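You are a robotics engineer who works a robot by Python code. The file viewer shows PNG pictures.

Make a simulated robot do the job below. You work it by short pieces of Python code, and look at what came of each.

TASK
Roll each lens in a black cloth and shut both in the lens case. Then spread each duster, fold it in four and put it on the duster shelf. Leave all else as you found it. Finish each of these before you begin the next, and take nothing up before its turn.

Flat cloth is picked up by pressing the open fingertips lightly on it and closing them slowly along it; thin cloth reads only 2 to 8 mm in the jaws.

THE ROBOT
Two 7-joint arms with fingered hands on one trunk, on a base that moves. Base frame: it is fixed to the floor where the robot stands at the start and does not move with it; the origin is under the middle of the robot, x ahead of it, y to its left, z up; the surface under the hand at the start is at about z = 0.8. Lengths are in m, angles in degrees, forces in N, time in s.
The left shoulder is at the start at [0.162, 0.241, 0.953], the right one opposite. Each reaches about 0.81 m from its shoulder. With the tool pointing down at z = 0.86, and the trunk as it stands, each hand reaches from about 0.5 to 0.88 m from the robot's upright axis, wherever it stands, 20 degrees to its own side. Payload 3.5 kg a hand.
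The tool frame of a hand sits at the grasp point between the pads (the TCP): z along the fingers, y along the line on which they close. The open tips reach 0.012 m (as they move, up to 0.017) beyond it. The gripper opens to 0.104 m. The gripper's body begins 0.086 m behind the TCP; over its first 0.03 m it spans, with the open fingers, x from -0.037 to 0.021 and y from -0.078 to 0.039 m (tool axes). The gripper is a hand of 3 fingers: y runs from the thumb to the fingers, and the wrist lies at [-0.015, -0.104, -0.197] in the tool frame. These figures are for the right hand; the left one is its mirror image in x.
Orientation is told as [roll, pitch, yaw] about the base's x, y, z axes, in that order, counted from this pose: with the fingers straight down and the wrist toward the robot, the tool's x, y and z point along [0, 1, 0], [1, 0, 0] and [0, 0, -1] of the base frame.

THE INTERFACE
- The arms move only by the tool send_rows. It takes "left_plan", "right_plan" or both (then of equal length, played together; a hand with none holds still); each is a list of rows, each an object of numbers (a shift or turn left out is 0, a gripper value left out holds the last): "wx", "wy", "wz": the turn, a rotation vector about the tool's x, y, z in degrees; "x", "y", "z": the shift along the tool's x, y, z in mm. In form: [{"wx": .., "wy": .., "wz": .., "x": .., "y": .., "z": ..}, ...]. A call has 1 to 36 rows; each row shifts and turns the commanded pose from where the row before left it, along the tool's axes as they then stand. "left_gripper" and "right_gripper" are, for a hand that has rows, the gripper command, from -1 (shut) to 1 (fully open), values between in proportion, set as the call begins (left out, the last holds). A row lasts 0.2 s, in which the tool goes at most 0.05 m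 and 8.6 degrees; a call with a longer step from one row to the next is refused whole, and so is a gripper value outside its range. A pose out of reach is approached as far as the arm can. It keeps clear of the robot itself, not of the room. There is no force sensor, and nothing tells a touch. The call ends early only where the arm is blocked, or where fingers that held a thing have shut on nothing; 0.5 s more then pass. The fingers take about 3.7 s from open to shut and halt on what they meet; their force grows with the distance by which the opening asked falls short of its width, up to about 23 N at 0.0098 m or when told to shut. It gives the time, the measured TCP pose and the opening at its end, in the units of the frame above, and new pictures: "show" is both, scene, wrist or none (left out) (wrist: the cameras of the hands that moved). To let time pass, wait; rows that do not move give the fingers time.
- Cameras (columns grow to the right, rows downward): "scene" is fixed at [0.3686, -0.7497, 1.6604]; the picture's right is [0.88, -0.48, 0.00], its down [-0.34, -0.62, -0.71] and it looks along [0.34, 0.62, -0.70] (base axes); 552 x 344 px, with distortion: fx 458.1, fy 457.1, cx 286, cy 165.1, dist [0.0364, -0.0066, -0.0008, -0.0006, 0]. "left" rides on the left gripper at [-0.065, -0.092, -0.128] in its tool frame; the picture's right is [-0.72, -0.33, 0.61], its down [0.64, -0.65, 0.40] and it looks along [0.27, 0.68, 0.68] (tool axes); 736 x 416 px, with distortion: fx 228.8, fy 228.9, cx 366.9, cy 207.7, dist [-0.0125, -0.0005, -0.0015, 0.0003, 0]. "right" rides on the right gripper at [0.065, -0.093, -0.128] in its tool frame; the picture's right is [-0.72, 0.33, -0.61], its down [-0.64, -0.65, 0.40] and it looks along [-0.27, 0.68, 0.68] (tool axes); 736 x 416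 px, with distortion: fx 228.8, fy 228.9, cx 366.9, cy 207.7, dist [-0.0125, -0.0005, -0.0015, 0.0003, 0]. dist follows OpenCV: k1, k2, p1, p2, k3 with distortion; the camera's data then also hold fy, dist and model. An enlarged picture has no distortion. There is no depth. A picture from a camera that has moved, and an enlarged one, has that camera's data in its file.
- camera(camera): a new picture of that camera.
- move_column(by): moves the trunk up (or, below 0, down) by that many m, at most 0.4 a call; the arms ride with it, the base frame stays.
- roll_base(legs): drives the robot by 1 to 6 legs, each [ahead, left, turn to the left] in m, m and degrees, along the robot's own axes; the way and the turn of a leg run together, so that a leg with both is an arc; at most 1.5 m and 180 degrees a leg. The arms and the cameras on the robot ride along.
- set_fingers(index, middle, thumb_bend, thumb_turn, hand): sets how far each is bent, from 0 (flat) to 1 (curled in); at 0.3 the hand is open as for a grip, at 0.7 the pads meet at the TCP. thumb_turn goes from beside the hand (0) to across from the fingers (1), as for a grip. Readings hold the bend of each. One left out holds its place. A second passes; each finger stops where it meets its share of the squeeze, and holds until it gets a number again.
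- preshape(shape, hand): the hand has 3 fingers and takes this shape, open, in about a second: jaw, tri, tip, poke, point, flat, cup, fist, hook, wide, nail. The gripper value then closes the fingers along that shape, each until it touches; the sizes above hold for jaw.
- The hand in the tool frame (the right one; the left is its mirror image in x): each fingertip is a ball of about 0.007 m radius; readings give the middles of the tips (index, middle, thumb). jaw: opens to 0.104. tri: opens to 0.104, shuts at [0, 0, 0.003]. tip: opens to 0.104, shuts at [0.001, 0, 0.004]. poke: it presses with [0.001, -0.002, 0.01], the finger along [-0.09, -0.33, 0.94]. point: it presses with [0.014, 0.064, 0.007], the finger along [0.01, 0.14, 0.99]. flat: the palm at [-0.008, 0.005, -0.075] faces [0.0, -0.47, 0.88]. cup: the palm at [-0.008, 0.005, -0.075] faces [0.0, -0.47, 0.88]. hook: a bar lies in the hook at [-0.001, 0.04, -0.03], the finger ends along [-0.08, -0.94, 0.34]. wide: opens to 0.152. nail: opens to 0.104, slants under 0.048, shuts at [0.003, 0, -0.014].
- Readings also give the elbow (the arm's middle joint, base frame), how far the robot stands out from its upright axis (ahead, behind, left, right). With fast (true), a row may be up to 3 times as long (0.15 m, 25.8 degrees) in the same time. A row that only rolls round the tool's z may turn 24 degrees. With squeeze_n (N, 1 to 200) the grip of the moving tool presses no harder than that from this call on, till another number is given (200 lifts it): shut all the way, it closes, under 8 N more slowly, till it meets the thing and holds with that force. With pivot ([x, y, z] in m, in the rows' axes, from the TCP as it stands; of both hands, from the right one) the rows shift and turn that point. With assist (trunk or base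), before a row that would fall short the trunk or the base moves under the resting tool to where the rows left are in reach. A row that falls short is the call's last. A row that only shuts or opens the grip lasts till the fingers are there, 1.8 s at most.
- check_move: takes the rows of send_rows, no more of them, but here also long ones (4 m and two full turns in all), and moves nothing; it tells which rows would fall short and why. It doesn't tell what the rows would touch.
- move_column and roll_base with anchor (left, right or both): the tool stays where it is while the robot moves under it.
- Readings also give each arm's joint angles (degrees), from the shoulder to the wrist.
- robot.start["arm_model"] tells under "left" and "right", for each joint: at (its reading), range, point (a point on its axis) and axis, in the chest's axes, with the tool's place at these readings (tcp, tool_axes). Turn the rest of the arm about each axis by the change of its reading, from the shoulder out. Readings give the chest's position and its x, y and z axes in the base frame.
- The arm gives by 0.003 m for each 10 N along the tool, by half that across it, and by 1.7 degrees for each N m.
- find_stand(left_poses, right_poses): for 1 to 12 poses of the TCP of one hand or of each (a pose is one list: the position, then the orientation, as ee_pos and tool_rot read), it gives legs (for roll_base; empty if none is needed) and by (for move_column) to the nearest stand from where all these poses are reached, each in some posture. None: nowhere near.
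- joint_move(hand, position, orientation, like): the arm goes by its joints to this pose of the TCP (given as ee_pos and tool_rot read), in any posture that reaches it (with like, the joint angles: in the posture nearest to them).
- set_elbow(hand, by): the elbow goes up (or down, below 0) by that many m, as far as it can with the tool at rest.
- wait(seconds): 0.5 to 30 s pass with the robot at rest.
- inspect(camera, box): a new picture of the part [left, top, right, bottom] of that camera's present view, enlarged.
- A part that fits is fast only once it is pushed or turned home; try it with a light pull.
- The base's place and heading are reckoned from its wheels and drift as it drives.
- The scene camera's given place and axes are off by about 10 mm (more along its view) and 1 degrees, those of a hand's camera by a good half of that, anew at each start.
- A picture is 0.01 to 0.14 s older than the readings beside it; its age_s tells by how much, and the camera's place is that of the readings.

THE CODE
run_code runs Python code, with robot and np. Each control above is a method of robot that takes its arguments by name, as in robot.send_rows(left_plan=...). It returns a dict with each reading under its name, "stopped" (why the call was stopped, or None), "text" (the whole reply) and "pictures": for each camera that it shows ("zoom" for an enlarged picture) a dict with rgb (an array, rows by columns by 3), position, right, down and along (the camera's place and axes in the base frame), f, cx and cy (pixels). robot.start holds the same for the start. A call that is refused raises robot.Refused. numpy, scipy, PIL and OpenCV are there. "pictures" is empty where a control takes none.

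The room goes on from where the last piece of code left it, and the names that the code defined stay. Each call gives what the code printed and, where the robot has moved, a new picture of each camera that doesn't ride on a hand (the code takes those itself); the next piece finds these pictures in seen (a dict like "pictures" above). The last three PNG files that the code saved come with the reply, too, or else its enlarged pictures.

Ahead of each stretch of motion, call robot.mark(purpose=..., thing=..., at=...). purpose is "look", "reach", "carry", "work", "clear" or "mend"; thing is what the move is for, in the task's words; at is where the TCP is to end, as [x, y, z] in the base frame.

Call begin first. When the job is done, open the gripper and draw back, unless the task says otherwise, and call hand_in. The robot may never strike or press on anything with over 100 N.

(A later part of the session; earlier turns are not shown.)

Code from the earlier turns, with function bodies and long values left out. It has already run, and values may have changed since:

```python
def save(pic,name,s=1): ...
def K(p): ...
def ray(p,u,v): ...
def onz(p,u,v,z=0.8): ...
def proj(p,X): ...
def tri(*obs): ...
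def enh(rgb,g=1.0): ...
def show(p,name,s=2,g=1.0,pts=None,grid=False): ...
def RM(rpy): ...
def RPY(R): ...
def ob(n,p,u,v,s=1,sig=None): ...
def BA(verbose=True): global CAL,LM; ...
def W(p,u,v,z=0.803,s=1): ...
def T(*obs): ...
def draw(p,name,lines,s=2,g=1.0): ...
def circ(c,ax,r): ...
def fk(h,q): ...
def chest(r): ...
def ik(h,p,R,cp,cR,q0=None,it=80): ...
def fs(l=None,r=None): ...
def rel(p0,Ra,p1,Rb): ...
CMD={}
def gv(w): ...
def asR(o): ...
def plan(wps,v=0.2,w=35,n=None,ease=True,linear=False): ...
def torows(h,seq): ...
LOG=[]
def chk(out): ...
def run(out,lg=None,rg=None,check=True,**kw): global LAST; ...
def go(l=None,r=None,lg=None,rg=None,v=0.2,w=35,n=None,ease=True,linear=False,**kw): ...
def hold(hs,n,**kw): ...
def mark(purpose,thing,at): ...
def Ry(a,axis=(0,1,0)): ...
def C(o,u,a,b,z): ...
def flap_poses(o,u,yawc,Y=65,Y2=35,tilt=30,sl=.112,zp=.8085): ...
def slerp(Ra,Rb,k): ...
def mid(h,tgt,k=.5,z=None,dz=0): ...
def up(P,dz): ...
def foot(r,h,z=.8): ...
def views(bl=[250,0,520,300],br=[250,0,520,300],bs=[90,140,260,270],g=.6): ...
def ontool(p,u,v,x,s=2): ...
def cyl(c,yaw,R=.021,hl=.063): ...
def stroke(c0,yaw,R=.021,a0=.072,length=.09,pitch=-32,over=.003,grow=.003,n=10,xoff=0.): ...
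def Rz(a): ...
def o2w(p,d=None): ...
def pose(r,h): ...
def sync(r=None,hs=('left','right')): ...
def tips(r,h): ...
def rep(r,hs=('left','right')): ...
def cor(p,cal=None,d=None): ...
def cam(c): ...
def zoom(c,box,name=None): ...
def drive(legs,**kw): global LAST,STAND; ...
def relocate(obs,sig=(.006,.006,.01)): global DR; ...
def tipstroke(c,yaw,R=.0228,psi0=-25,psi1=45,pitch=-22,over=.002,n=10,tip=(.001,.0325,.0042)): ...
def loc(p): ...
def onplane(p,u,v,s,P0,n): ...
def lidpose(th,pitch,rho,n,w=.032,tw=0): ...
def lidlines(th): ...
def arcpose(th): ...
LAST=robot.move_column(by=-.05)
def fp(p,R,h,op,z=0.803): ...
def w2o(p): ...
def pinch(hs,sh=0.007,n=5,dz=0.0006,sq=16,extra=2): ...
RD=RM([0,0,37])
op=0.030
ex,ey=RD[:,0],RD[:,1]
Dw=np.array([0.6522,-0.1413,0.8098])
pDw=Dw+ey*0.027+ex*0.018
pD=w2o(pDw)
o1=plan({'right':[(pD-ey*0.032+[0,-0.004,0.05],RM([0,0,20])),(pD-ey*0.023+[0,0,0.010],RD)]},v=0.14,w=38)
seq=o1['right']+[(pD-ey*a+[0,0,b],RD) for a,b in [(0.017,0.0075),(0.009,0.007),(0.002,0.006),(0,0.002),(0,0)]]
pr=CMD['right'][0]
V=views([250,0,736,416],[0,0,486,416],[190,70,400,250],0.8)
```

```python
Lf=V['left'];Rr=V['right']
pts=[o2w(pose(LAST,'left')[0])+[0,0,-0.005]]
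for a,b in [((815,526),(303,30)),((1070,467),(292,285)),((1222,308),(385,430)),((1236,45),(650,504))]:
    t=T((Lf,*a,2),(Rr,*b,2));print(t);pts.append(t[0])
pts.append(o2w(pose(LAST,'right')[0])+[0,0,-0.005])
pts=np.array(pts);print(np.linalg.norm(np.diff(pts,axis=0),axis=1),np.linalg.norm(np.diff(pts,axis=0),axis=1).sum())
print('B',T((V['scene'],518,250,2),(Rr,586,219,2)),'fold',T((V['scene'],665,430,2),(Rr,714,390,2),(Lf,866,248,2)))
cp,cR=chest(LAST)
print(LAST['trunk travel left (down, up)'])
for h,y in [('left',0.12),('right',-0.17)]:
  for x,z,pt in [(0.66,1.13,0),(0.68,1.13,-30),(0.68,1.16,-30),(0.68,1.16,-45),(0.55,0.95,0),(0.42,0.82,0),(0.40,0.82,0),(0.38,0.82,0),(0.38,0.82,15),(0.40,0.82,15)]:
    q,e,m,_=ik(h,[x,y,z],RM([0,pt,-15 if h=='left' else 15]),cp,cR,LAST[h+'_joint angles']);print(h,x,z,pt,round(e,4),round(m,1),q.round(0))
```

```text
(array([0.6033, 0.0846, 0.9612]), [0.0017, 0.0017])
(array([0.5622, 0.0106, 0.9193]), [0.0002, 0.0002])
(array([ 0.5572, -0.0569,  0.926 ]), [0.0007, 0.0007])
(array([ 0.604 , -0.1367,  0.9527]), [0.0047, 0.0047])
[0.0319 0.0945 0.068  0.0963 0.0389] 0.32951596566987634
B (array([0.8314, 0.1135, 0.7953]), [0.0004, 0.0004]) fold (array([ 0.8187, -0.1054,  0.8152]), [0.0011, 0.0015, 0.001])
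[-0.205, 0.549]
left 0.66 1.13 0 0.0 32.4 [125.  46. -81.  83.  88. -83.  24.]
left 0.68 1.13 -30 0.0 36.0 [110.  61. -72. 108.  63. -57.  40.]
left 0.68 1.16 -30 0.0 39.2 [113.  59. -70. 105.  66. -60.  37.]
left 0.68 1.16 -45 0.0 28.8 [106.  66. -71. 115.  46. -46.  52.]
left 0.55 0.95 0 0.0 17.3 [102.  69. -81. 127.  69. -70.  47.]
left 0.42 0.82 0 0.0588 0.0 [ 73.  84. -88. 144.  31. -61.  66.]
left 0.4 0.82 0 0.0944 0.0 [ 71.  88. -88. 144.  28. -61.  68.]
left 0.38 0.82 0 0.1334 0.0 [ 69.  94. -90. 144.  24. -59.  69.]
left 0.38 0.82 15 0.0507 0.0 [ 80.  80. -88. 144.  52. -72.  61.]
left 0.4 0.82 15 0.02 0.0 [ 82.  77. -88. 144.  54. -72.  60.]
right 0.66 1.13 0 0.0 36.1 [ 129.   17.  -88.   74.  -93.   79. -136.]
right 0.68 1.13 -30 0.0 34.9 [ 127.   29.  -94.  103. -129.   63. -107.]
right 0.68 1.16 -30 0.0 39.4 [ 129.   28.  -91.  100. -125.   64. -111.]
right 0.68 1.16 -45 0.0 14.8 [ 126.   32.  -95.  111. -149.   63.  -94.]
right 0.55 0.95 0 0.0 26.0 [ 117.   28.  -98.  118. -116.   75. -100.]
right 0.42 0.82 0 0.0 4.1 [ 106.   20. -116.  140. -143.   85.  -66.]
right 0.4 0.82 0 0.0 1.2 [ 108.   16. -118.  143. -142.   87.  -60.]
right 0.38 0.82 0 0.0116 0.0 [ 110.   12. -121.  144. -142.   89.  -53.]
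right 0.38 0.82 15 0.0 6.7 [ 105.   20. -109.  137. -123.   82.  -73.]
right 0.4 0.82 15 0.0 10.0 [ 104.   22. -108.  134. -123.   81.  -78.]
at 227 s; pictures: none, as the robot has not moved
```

```python
mark('work','yellow duster',[0.63,-0.155,1.12])
LAST=robot.move_column(by=0.14);print(LAST['text'][:300]);sync();rep(LAST)
V=views([250,0,736,416],[0,0,486,416],[190,50,400,250],0.8)
cp,cR=chest(LAST);print(cp,cR)
```

```text
time_s: 229.2
left_ee_pos: [0.6317, 0.0887, 1.1184]
left_tool_rot: [0.3, -0.3, -15.4]
left_gripper_width: 0.0
left_shape: jaw
left_bend: [0.68, 0.73, 0.7, 1.0]
left_fingertips: [[-0.004, 0.0047, 0.0049], [0.0109, -0.0039, 0.002], [0.0007, -0.0051, 0.0029]]
left_joint angles: [79.3, 42.1, -53.6, 95.0
left [0.6316 0.0908 1.1184] [  0.3  -0.3 -14.9] err [0. 0. 0.] [0. 0. 0.] w 0.0 tips [[-0.004, 0.0047, 0.0049], [0.0109, -0.0039, 0.002], [0.0007, -0.0051, 0.0029]] q [79.3, 42.1, -53.6, 95.0, 60.4, -83.4, 28.1]
right [ 0.6309 -0.1552  1.1179] [ 0.1 -0.1 18.1] err [0. 0. 0.] [0. 0. 0.] w 0.0 tips [[0.0063, 0.0046, 0.0049], [-0.01, 0.003, 0.0041], [0.0006, -0.0088, 0.0042]] q [103.4, 19.6, -88.8, 85.1, -111.3, 70.0, -127.9]
t 229.2 stopped None chest [0.0835, -0.1284, 1.2504] base [0.0481, -0.1321, -0.6]
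[ 0.0835 -0.1284  1.2504] [[ 0.9955  0.0053  0.0949]
 [-0.0053  1.     -0.0005]
 [-0.0949  0.      0.9955]]
at 230 s; pictures: scene, a.png, b.png, c.png
```

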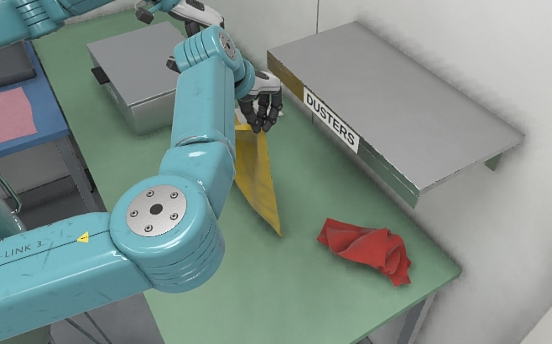

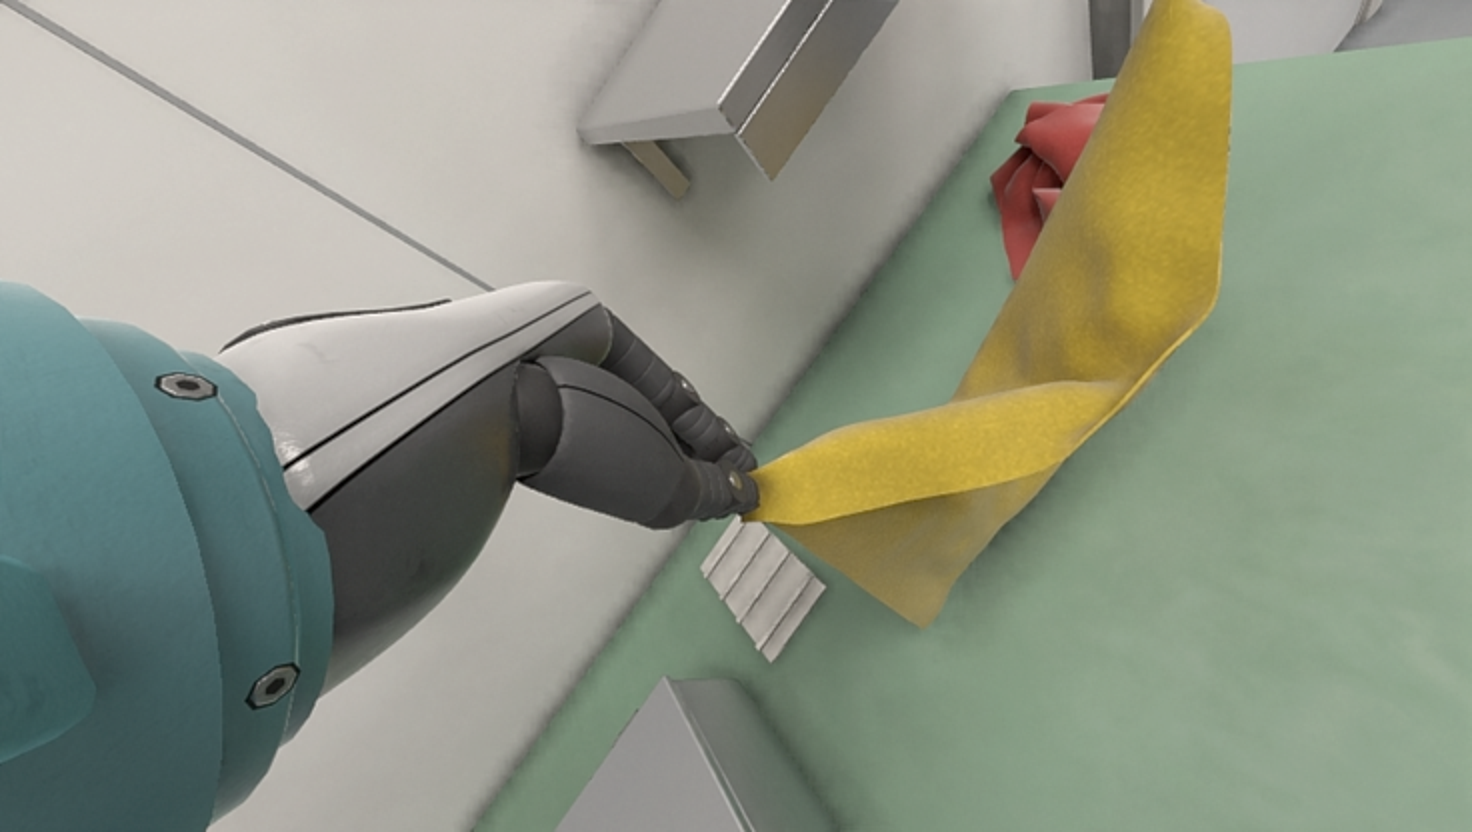

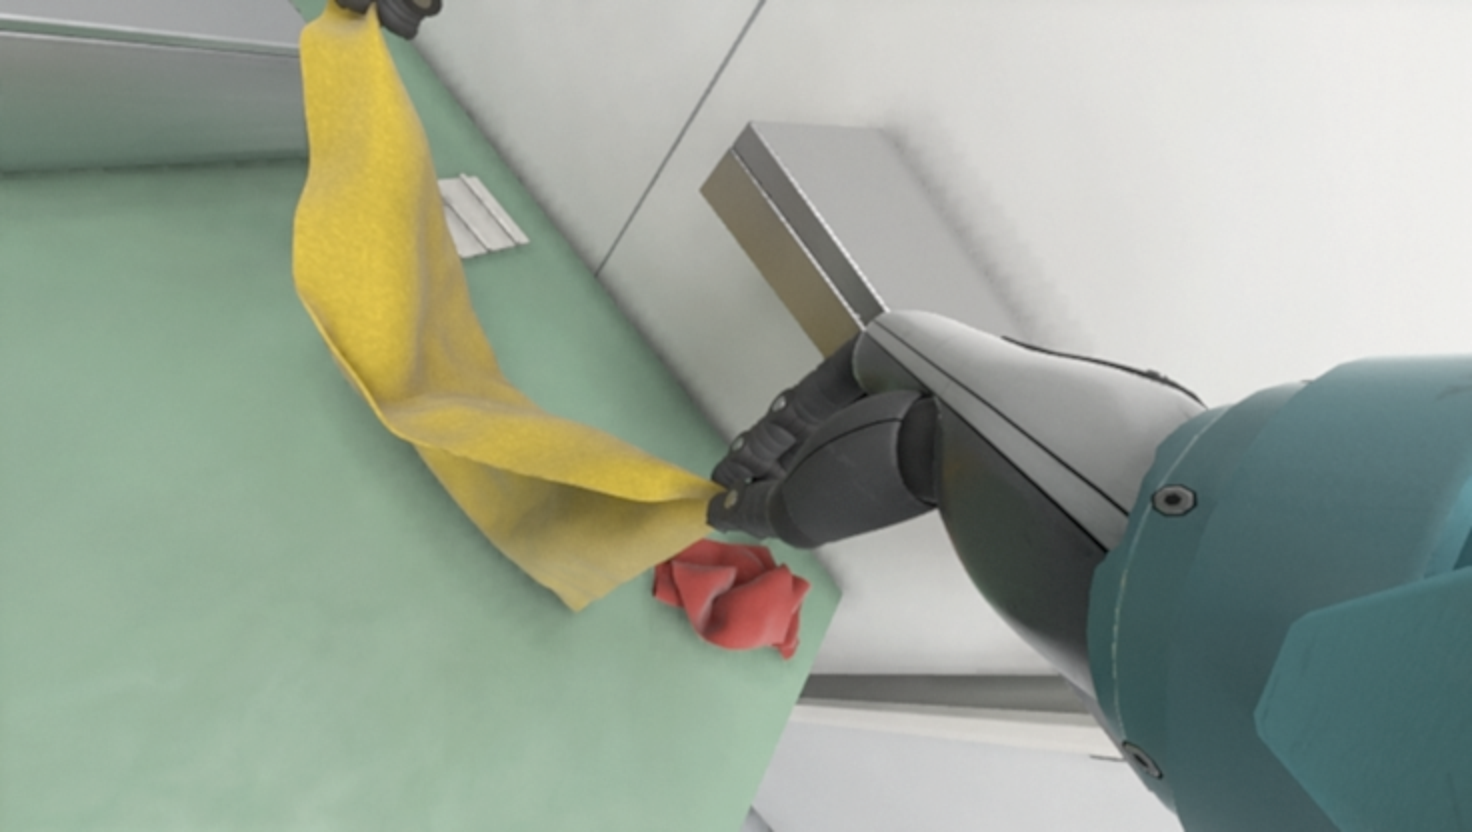

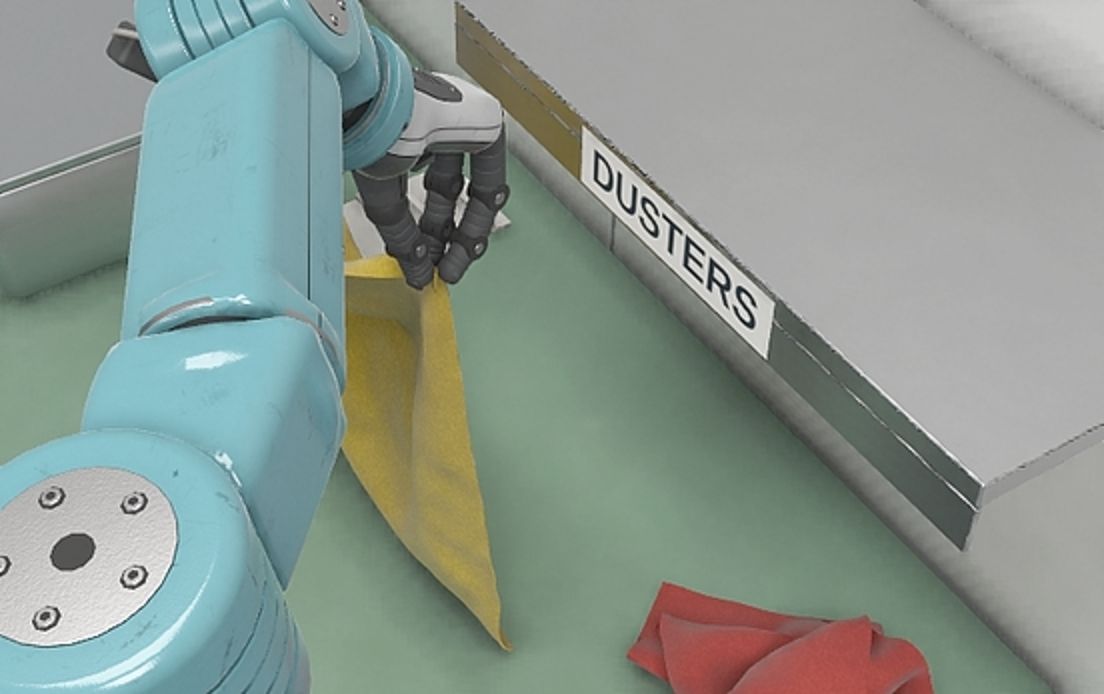

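```python
Cc=T((V['scene'],508,651,2),(V['right'],578,611,2));print(Cc,np.linalg.norm(Cc[0]-o2w(pose(LAST,'right')[0])))
print('B',W(V['left'],922,629,0.803,2))
cp,cR=chest(LAST)
def tst(h,p,rpy,q0=None):
    q,e,m,pts=ik(h,p,RM(rpy),cp,cR,q0 or LAST[h+'_joint angles']);print(h,np.round(p,3),rpy,'err',round(e,4),'m',round(m,1),q.round(0),'elb',pts[3].round(2))
for h,y,yw in [('left',0.10,-15),('right',-0.21,15)]:
  for x,z,pt in [(0.40,1.14,0),(0.38,1.14,0),(0.38,1.14,10),(0.55,0.95,0),(0.70,0.82,0),(0.72,0.82,-25),(0.75,0.82,-25),(0.39,0.82,0),(0.37,0.82,0)]:
    tst(h,[x,y,z],[0,pt,yw])
print(LAST['stands out'])
for y in [0.1,-0.05,-0.21]:
    tst('right',[0.39,y,0.82],[0,0,30]);tst('right',[0.39,y,0.82],[0,0,0]);tst('left',[0.68,y,0.82],[0,0,-30]);tst('left',[0.68,y,0.82],[0,0,0])
```

```text
(array([ 0.6491, -0.1979,  0.8062]), [0.0012, 0.0012]) 0.3152937535854837
B [0.6241 0.1383 0.803 ]
left [0.4  0.1  1.14] [0, 0, -15] err 0.0207 m 0.0 [ 90.  74. -58. 144.  80. -86.  58.] elb [0.21 0.39 1.25]
left [0.38 0.1  1.14] [0, 0, -15] err 0.0444 m 0.0 [ 89.  76. -55. 144.  82. -87.  60.] elb [0.2  0.4  1.25]
left [0.38 0.1  1.14] [0, 10, -15] err 0.0 m 0.6 [104.  71. -71. 143.  90. -90.  59.] elb [0.23 0.39 1.28]
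left [0.55 0.1  0.95] [0, 0, -15] err 0.0 m 29.9 [ 56.  56. -60. 114.  45. -65.  42.] elb [0.26 0.35 1.14]
left [0.7  0.1  0.82] [0, 0, -15] err 0.0 m 47.7 [ 59.  25. -62.  50.  53. -41.   9.] elb [0.34 0.21 1.09]
left [0.72 0.1  0.82] [0, -25, -15] err 0.0 m 51.9 [ 47.  29. -57.  57.  24. -12.  31.] elb [0.3  0.24 1.05]
left [0.75 0.1  0.82] [0, -25, -15] err 0.0 m 39.6 [ 57.  24. -69.  42.  43.  -5.  22.] elb [0.34 0.21 1.08]
left [0.39 0.1  0.82] [0, 0, -15] err 0.0 m 14.4 [ 24.  65. -66. 130.   7. -55.  65.] elb [0.17 0.37 1.11]
left [0.37 0.1  0.82] [0, 0, -15] err 0.0 m 11.6 [ 21.  66. -67. 132.   3. -56.  68.] elb [0.16 0.38 1.11]
right [ 0.4  -0.21  1.14] [0, 0, 15] err 0.0 m 3.1 [ 123.   37.  -93.  141. -103.   81.  -88.] elb [ 0.33 -0.53  1.37]
right [ 0.38 -0.21  1.14] [0, 0, 15] err 0.0025 m 0.0 [ 125.   36.  -93.  144. -102.   82.  -84.] elb [ 0.33 -0.53  1.37]
right [ 0.38 -0.21  1.14] [0, 10, 15] err 0.0 m 7.8 [124.  35. -92. 136. -91.  81. -93.] elb [ 0.33 -0.52  1.37]
right [ 0.55 -0.21  0.95] [0, 0, 15] err 0.0 m 27.3 [  90.   33. -103.  109. -137.   63. -104.] elb [ 0.37 -0.51  1.22]
right [ 0.7  -0.21  0.82] [0, 0, 15] err 0.0 m 29.2 [  77.    6. -108.   40. -113.   31. -140.] elb [ 0.39 -0.38  1.14]
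right [ 0.72 -0.21  0.82] [0, -25, 15] err 0.0636 m 0.0 [  43.    5.  -39.   53. -164.   23. -150.] elb [ 0.3  -0.38  1.02]
right [ 0.75 -0.21  0.82] [0, -25, 15] err 0.0341 m 0.0 [  50.   -1.  -33.   34. -164.   14. -163.] elb [ 0.33 -0.35  1.05]
right [ 0.39 -0.21  0.82] [0, 0, 15] err 0.0267 m 0.0 [  80.   26. -129.  125. -164.   74.  -68.] elb [ 0.37 -0.48  1.16]
right [ 0.37 -0.21  0.82] [0, 0, 15] err 0.0306 m 0.0 [  83.   22. -135.  127. -164.   77.  -60.] elb [ 0.38 -0.46  1.17]
[0.63, 0.24, 0.5, 0.38]
right [0.39 0.1  0.82] [0, 0, 30] err 0.0024 m 0.0 [  67.  -23. -113.   70. -151.   65.  -94.] elb [ 0.33 -0.23  1.11]
right [0.39 0.1  0.82] [0, 0, 0] err 0.1008 m 0.0 [  58.  -23. -106.   58. -157.   85.  -77.] elb [ 0.31 -0.23  1.08]
left [0.68 0.1  0.82] [0, 0, -30] err 0.0 m 49.9 [ 58.  28. -60.  52.  68. -42. -16.] elb [0.34 0.23 1.09]
left [0.68 0.1  0.82] [0, 0, 0] err 0.0 m 51.0 [ 56.  28. -63.  63.  33. -49.  40.] elb [0.33 0.23 1.08]
right [ 0.39 -0.05  0.82] [0, 0, 30] err 0.0 m 6.1 [  78.    1. -121.  105. -158.   68.  -80.] elb [ 0.39 -0.35  1.14]
right [ 0.39 -0.05  0.82] [0, 0, 0] err 0.0 m 13.0 [  79.  -10. -123.   98. -145.   85.  -53.] elb [ 0.38 -0.29  1.15]
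left [ 0.68 -0.05  0.82] [0, 0, -30] err 0.0 m 34.7 [ 61.  12. -67.  48.  52. -41.   6.] elb [0.36 0.15 1.09]
left [ 0.68 -0.05  0.82] [0, 0, 0] err 0.0 m 31.5 [ 60.   8. -70.  53.  25. -54.  54.] elb [0.36 0.13 1.08]
right [ 0.39 -0.21  0.82] [0, 0, 30] err 0.035 m 0.0 [  53.   41.  -96.  124. -164.   65. -111.] elb [ 0.28 -0.55  1.08]
right [ 0.39 -0.21  0.82] [0, 0, 0] err 0.0 m 2.5 [  81.   19. -130.  123. -161.   84.  -52.] elb [ 0.38 -0.45  1.16]
left [ 0.68 -0.21  0.82] [0, 0, -30] err 0.0206 m 8.3 [  72.  -15. -107.   22.   78.  -28.   20.] elb [0.36 0.01 1.13]
left [ 0.68 -0.21  0.82] [0, 0, 0] err 0.0899 m 0.0 [ 68. -23. -84.   2.  36. -39.  56.] elb [ 0.34 -0.03  1.13]
at 230 s; pictures: none, as the robot has not moved
```

```python
cp1,cR1=chest(LOG[-1]);cp2,cR2=chest(LAST)
print(cp1,cR1.round(3))
def chest_at(k,dx=0,dy=0):
    return cp1*(1-k)+cp2*k+[dx,dy,0],slerp(cR1,cR2,min(k,1))
SEED={'left':[[56,56,-60,114,45,-65,42],[90,40,-90,100,60,-70,30],[60,30,-60,60,90,-40,-40]],'right':[[90,33,-103,109,-137,63,-104],[60,50,-60,110,-130,65,-110],[80,-10,-110,90,-120,90,-30]]}
def best(h,p,rpy,c):
    b=None
    for s in SEED[h]:
        q,e,m,pts=ik(h,p,RM(rpy),c[0],c[1],s,it=60)
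        sc=m if e<1e-3 else -e*1000
        if b is None or sc>b[0]: b=(sc,q,pts)
    return b
for k in [0.4,1.0]:
  c=chest_at(k)
  for xn,yc in [(0.40,-0.02),(0.37,-0.08),(0.37,-0.13)]:
    xf=xn+0.34
    T_=[('left',[xf-0.02,yc+0.155,0.812],[0,0,-15]),('right',[xf-0.02,yc-0.155,0.812],[0,0,15]),
        ('left',[xn+0.015,yc+0.155,0.82],[0,0,-15]),('right',[xn+0.015,yc-0.155,0.82],[0,0,0]),
        ('left',[xn+0.015,yc+0.155,0.82],[0,20,-15]),('right',[xn+0.015,yc-0.155,0.82],[0,20,0]),
        ('left',[xn+0.155,yc,0.812],[0,0,-80]),('right',[xn+0.015,yc,0.812],[0,0,-40]),('right',[xn+0.015,yc,0.812],[0,0,45])]
    print(k,xn,yc,[round(best(h,p,r,c)[0],1) for h,p,r in T_])
```

```text
[ 0.1268 -0.1286  1.1108] [[ 0.976  0.005  0.216]
 [-0.005  1.    -0.001]
 [-0.216 -0.     0.976]]
0.4 0.4 -0.02 [np.float64(61.2), np.float64(32.2), np.float64(2.5), np.float64(13.2), np.float64(12.2), np.float64(22.9), np.float64(53.5), np.float64(-10.0), np.float64(17.4)]
0.4 0.37 -0.08 [np.float64(60.8), np.float64(38.9), np.float64(-35.6), np.float64(1.6), np.float64(5.4), np.float64(10.7), np.float64(47.5), np.float64(4.6), np.float64(10.4)]
0.4 0.37 -0.13 [np.float64(54.6), np.float64(40.9), np.float64(-25.5), np.float64(-20.4), np.float64(7.1), np.float64(6.9), np.float64(49.4), np.float64(10.9), np.float64(7.1)]
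1.0 0.4 -0.02 [np.float64(28.6), np.float64(-14.4), np.float64(19.4), np.float64(8.3), np.float64(27.6), np.float64(30.8), np.float64(53.6), np.float64(-8.3), np.float64(8.8)]
1.0 0.37 -0.08 [np.float64(49.3), np.float64(35.1), np.float64(13.4), np.float64(-4.2), np.float64(21.2), np.float64(23.9), np.float64(50.1), np.float64(7.6), np.float64(1.1)]
1.0 0.37 -0.13 [np.float64(43.5), np.float64(33.1), np.float64(14.2), np.float64(-36.4), np.float64(22.6), np.float64(21.6), np.float64(42.5), np.float64(14.6), np.float64(-4.6)]
at 230 s; pictures: none, as the robot has not moved
```

```python
yc=-0.05
mark('work','yellow duster',[0.37,yc-0.15,1.14])
out=plan({'left':[([0.56,0.095,1.142],[0,4,-15]),([0.372,yc+0.15,1.142],[0,17,-15])],'right':[([0.56,-0.185,1.142],[0,4,15]),([0.372,yc-0.15,1.142],[0,17,12])]},v=0.16)
print(chk(out))
run(out)
V=views([250,0,736,416],[0,0,486,416],[60,50,330,300],0.8)
```

```text
['every row is in reach']
left [0.3722 0.1007 1.1438] [ -0.1  17.1 -15.2] err [0.2 0.7 1.8] [-0.1  0.1 -0.1] w 0.0 tips [[-0.004, 0.0047, 0.0049], [0.0109, -0.0039, 0.002], [0.0007, -0.0051, 0.0029]] q [86.6, 62.7, -50.4, 138.7, 94.0, -103.7, 58.0]
right [ 0.371  -0.199   1.1435] [-0.3 17.  11.9] err [-1.   1.   1.5] [-0.3 -0.1  0. ] w 0.0 tips [[0.0063, 0.0046, 0.0049], [-0.01, 0.003, 0.0041], [0.0006, -0.0088, 0.0042]] q [112.4, 30.1, -80.3, 130.7, -87.0, 94.2, -90.6]
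t 232.6 stopped None chest [0.0832, -0.1283, 1.2498] base [0.048, -0.1321, -0.6]
at 233 s; pictures: scene, a.png, b.png, c.png
```

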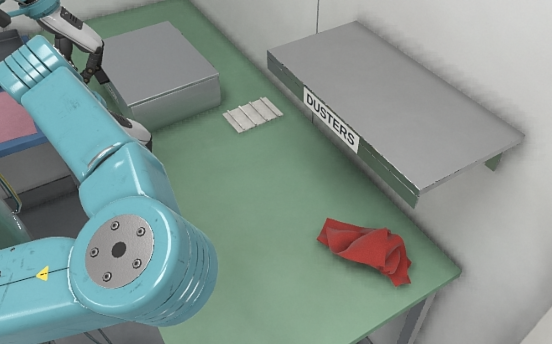

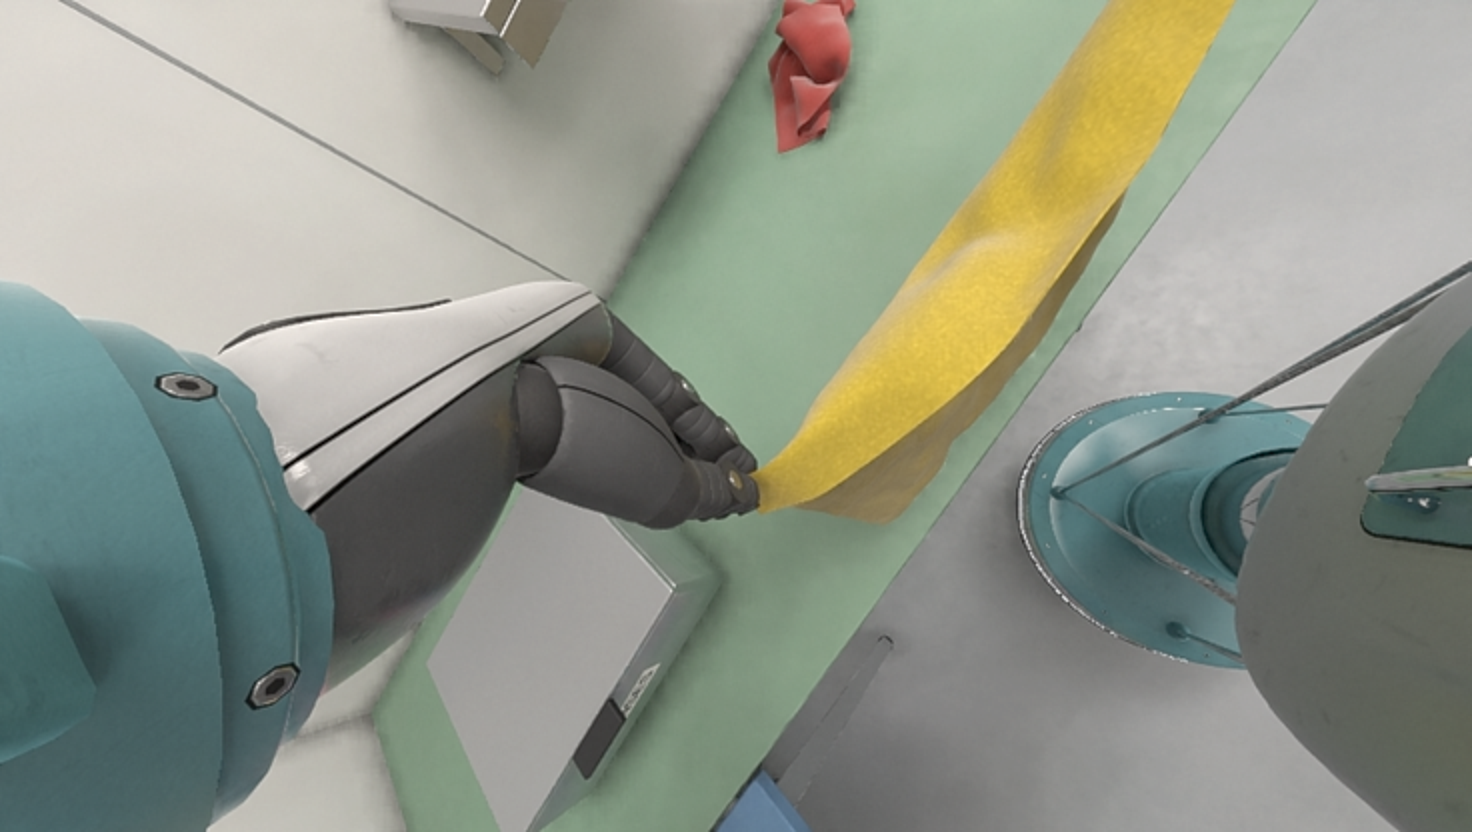

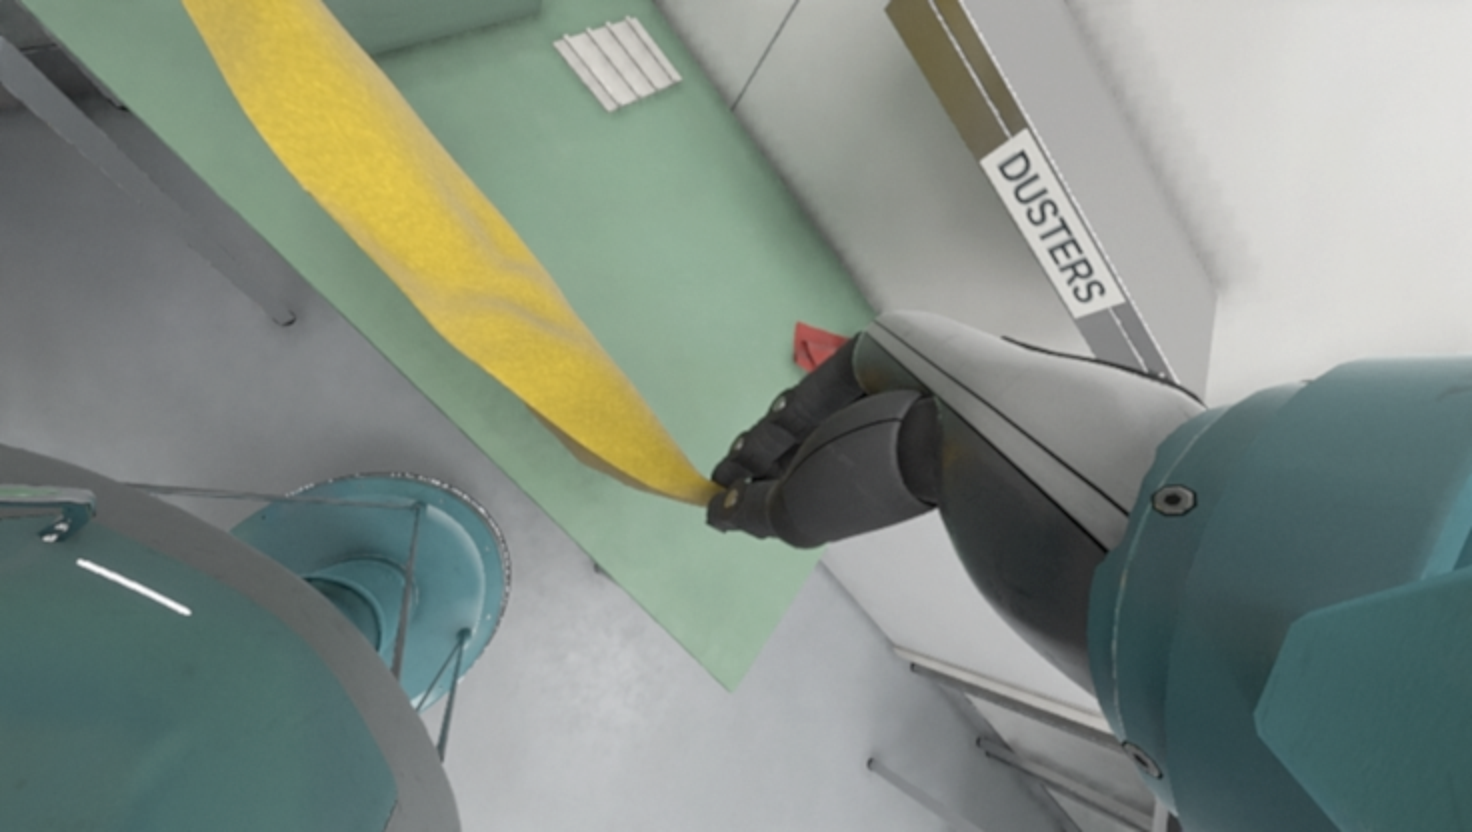

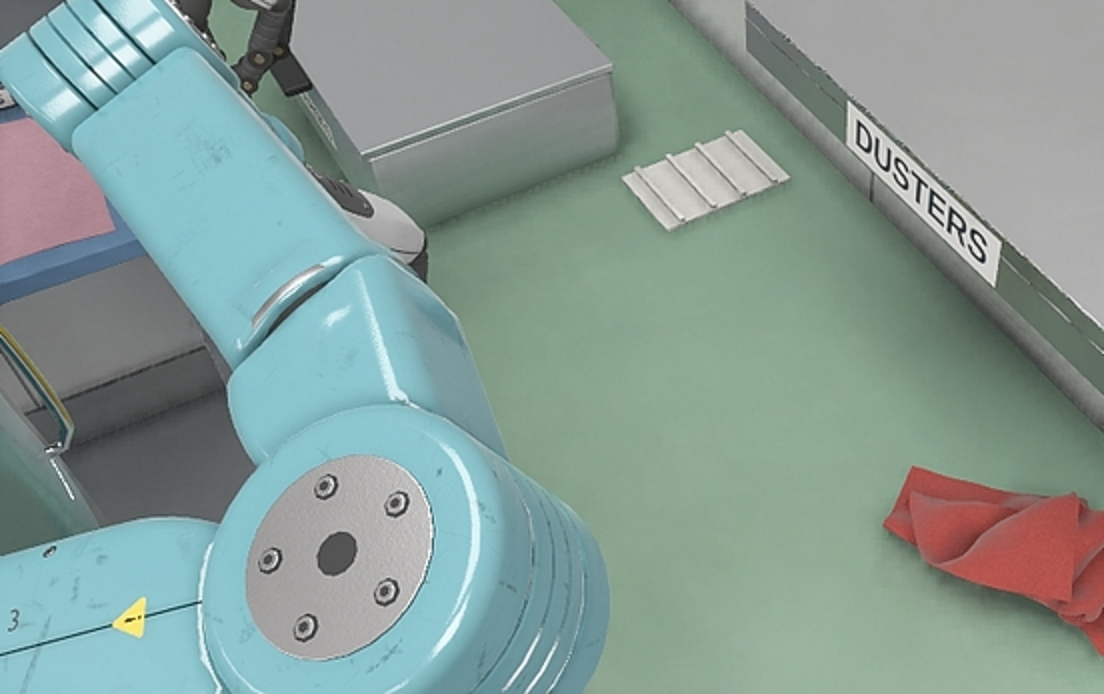

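```python
hw=0.154
path=[(0.385,1.112,16),(0.455,1.045,12),(0.545,0.958,8),(0.635,0.872,5),(0.695,0.823,3)]
out=plan({'left':[([x,yc+hw,z],[0,p,-15]) for x,z,p in path],'right':[([x,yc-hw,z],[0,p,12]) for x,z,p in path]},v=0.16)
print(len(out['left']),chk(out))
mark('work','yellow duster',[0.695,yc-hw,0.823])
run(out)
V=views([300,0,736,416],[0,0,436,416],[100,110,350,290],0.8)
```

```text
17 ['every row is in reach']
left [0.6929 0.1039 0.8236] [ -0.2   3.2 -15.3] err [-2.1 -0.1  0.6] [-0.1  0.2 -0.2] w 0.0 tips [[-0.004, 0.0047, 0.0049], [0.0109, -0.0039, 0.002], [0.0007, -0.0051, 0.0029]] q [62.5, 25.4, -66.7, 49.5, 58.0, -43.1, 8.1]
right [ 0.6925 -0.2047  0.8238] [-0.1  3.3 11.9] err [-2.5 -0.7  0.8] [-0.2  0.3 -0.1] w 0.0 tips [[0.0063, 0.0046, 0.0049], [-0.01, 0.003, 0.0041], [0.0006, -0.0088, 0.0042]] q [75.1, 6.5, -100.1, 42.3, -119.0, 38.7, -138.0]
t 240.1 stopped None chest [0.083, -0.1284, 1.2498] base [0.048, -0.1321, -0.6]
at 240 s; pictures: scene, a.png, b.png, c.png
```

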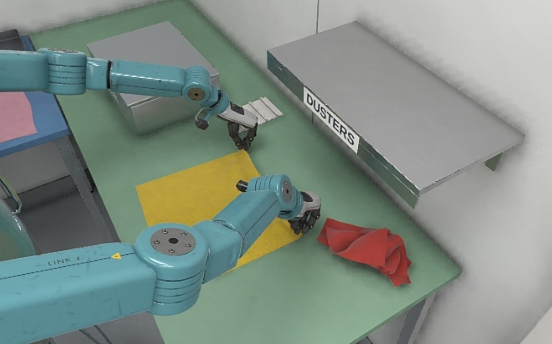

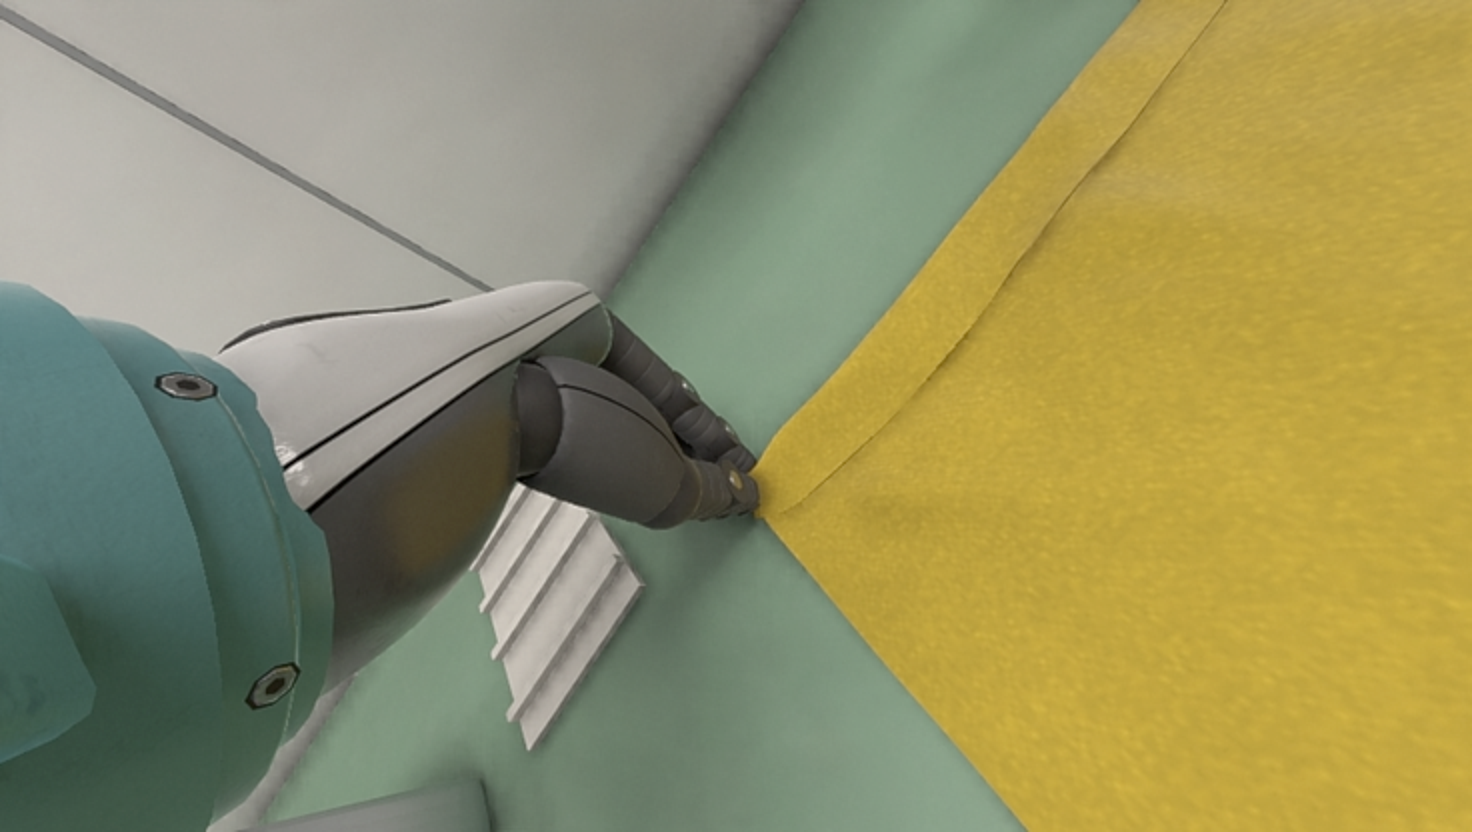

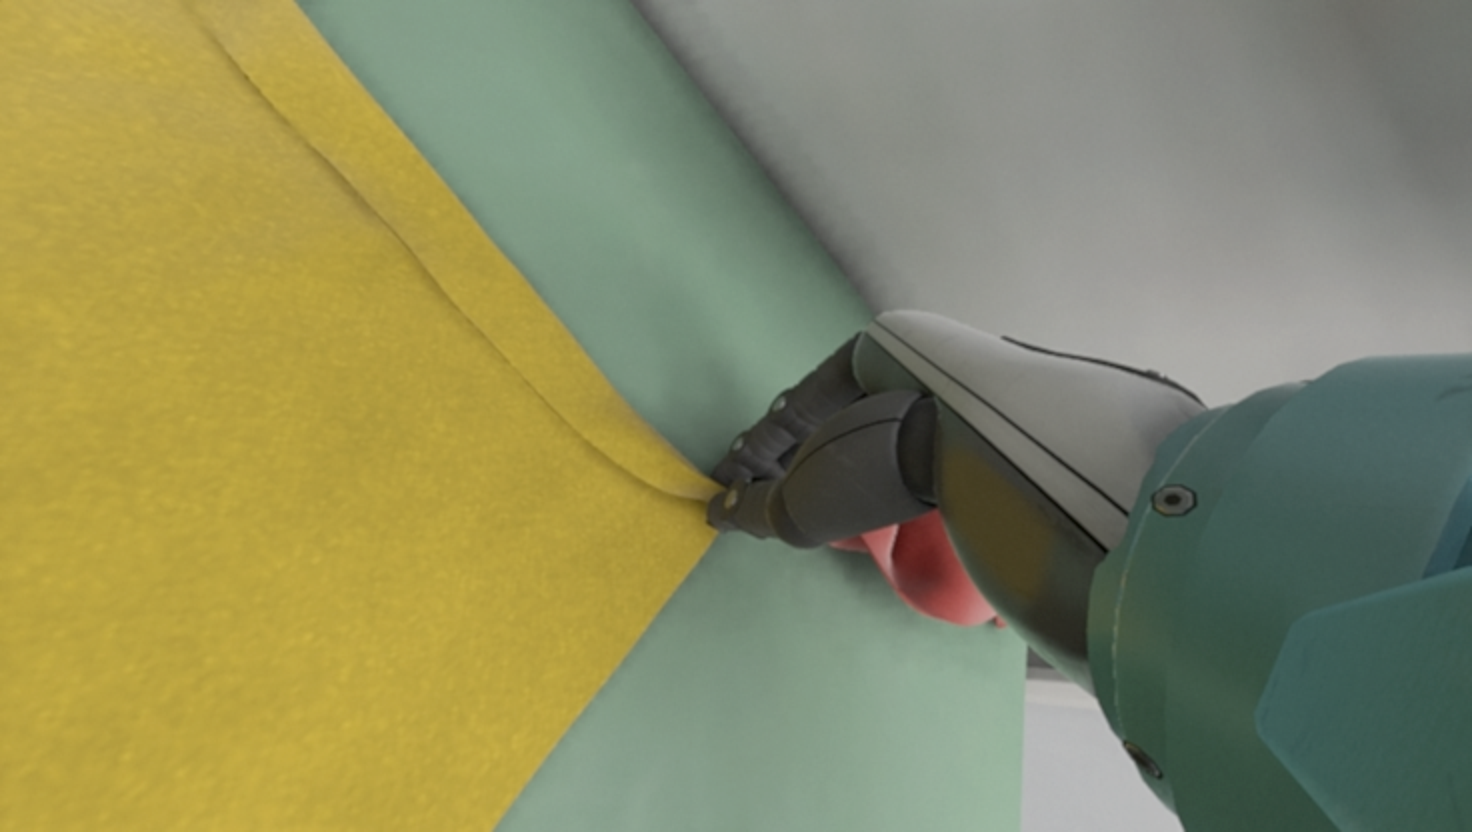

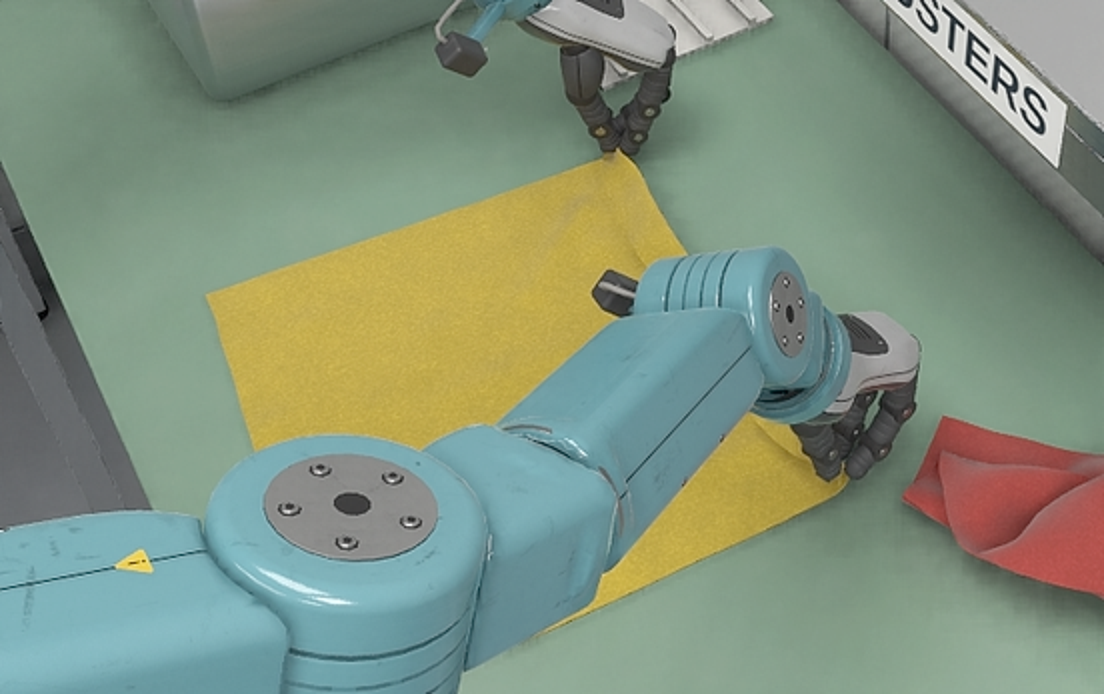

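```python
S=V['scene']
print('NL',W(S,206,294,0.801,2),'near edge',W(S,252,445,0.801,2),'left edge',W(S,400,228,0.801,2),W(S,590,163,0.801,2))
print('right edge',W(S,545,632,0.801,2),W(S,700,567,0.801,2),W(S,800,515,0.801,2))
print('table edge',W(S,150,510,0.799,2),W(S,20,200,0.799,2))
Lf=V['left'];Rr=V['right']
for uv in [(1030,832),(900,672),(1140,0),(1228,0),(960,240),(1020,270)]: print('L',uv,W(Lf,*uv,0.803,2))
for uv in [(495,830),(600,690),(297,0),(185,0),(470,215),(410,255)]: print('R',uv,W(Rr,*uv,0.803,2))
print(o2w(CMD['left'][0]),o2w(CMD['right'][0]))
print(LAST['text'])
```

```text
NL [0.4045 0.1242 0.801 ] near edge [ 0.3945 -0.0106  0.801 ] left edge [0.5366 0.119  0.801 ] [0.6753 0.1139 0.801 ]
right edge [ 0.4985 -0.2157  0.801 ] [ 0.5926 -0.22    0.801 ] [ 0.6597 -0.2167  0.801 ]
table edge [ 0.3279 -0.026   0.799 ] [0.3164 0.2754 0.799 ]
L (1030, 832) [0.5725 0.1154 0.803 ]
L (900, 672) [0.6131 0.1126 0.803 ]
L (1140, 0) [ 0.6941 -0.1348  0.803 ]
L (1228, 0) [ 0.6662 -0.1294  0.803 ]
L (960, 240) [ 0.6917 -0.0259  0.803 ]
L (1020, 270) [ 0.6639 -0.02    0.803 ]
R (495, 830) [ 0.5745 -0.2162  0.803 ]
R (600, 690) [ 0.6131 -0.216   0.803 ]
R (297, 0) [0.6995 0.0514 0.803 ]
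R (185, 0) [0.6659 0.0469 0.803 ]
R (470, 215) [ 0.695  -0.0481  0.803 ]
R (410, 255) [ 0.6647 -0.0575  0.803 ]
[0.6947 0.1067 0.823 ] [ 0.6976 -0.2013  0.823 ]
time_s: 240.1
left_ee_pos: [0.6932, 0.1012, 0.8236]
left_tool_rot: [-0.2, 3.2, -15.8]
left_gripper_width: 0.0
left_shape: jaw
left_bend: [0.68, 0.73, 0.7, 1.0]
left_fingertips: [[-0.004, 0.0047, 0.0049], [0.0109, -0.0039, 0.002], [0.0007, -0.0051, 0.0029]]
left_joint angles: [62.5, 25.4, -66.7, 49.5, 58.0, -43.1, 8.1]
left_elbow: [0.349, 0.216, 1.103]
right_ee_pos: [0.6898, -0.2074, 0.8238]
right_tool_rot: [-0.1, 3.3, 11.4]
right_gripper_width: 0.0
right_shape: jaw
right_bend: [0.7, 0.71, 0.7, 1.0]
right_fingertips: [[0.0063, 0.0046, 0.0049], [-0.01, 0.003, 0.0041], [0.0006, -0.0088, 0.0042]]
right_joint angles: [75.1, 6.5, -100.1, 42.3, -119.0, 38.7, -138.0]
right_elbow: [0.384, -0.376, 1.138]
left joints allow a turn about the tool's z of: [10.0, -70.0]
right joints allow a turn about the tool's z of: [30.0, -10.0]
trunk travel left (down, up): [-0.345, 0.409]
robot x, y, heading: [0.048, -0.1321, -0.6]
stands out: [0.69, 0.24, 0.42, 0.32]
chest position: [0.083, -0.1284, 1.2498]
chest axes: [[0.9955, -0.0052, -0.0949], [0.0053, 1.0, 0.0], [0.0949, -0.0005, 0.9955]]
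at 240 s; pictures: none, as the robot has not moved
```

```python
pl,Rl=CMD['left'];pr,Rr_=CMD['right']
mark('clear','yellow duster',pr+[0.025,0,0.025])
seq=[(0.001,0.0),(0.003,0.0),(0.007,0.0),(0.013,0.001),(0.020,0.004),(0.025,0.012),(0.026,0.022),(0.026,0.026)]
run({'left':[(pl+[a,0,b],Rl) for a,b in seq],'right':[(pr+[a,0,b],Rr_) for a,b in seq]},lg=gv(0.032),rg=gv(0.032))
V=views([300,0,736,416],[0,0,436,416],[100,110,350,290],0.8)
```

```text
left [0.719  0.1035 0.8495] [ -0.2   3.1 -15.3] err [-2.  -0.5  0.5] [-0.2  0.1 -0.2] w 0.0313 tips [[-0.0064, 0.0232, 0.0039], [0.0114, 0.0233, 0.0042], [-0.0002, -0.0242, 0.0029]] q [67.1, 20.7, -64.7, 39.8, 62.0, -44.7, 0.7]
right [ 0.7192 -0.2046  0.8498] [-0.1  3.2 11.8] err [-1.8 -0.6  0.8] [-0.1  0.2 -0.2] w 0.0304 tips [[0.0057, 0.0234, 0.0044], [-0.0107, 0.0224, 0.0045], [-0.0009, -0.0245, 0.0036]] q [76.6, 0.7, -96.1, 29.1, -110.3, 39.3, -151.9]
t 242.0 stopped None chest [0.0831, -0.1283, 1.2498] base [0.048, -0.1321, -0.6]
at 242 s; pictures: scene, a.png, b.png, c.png
```

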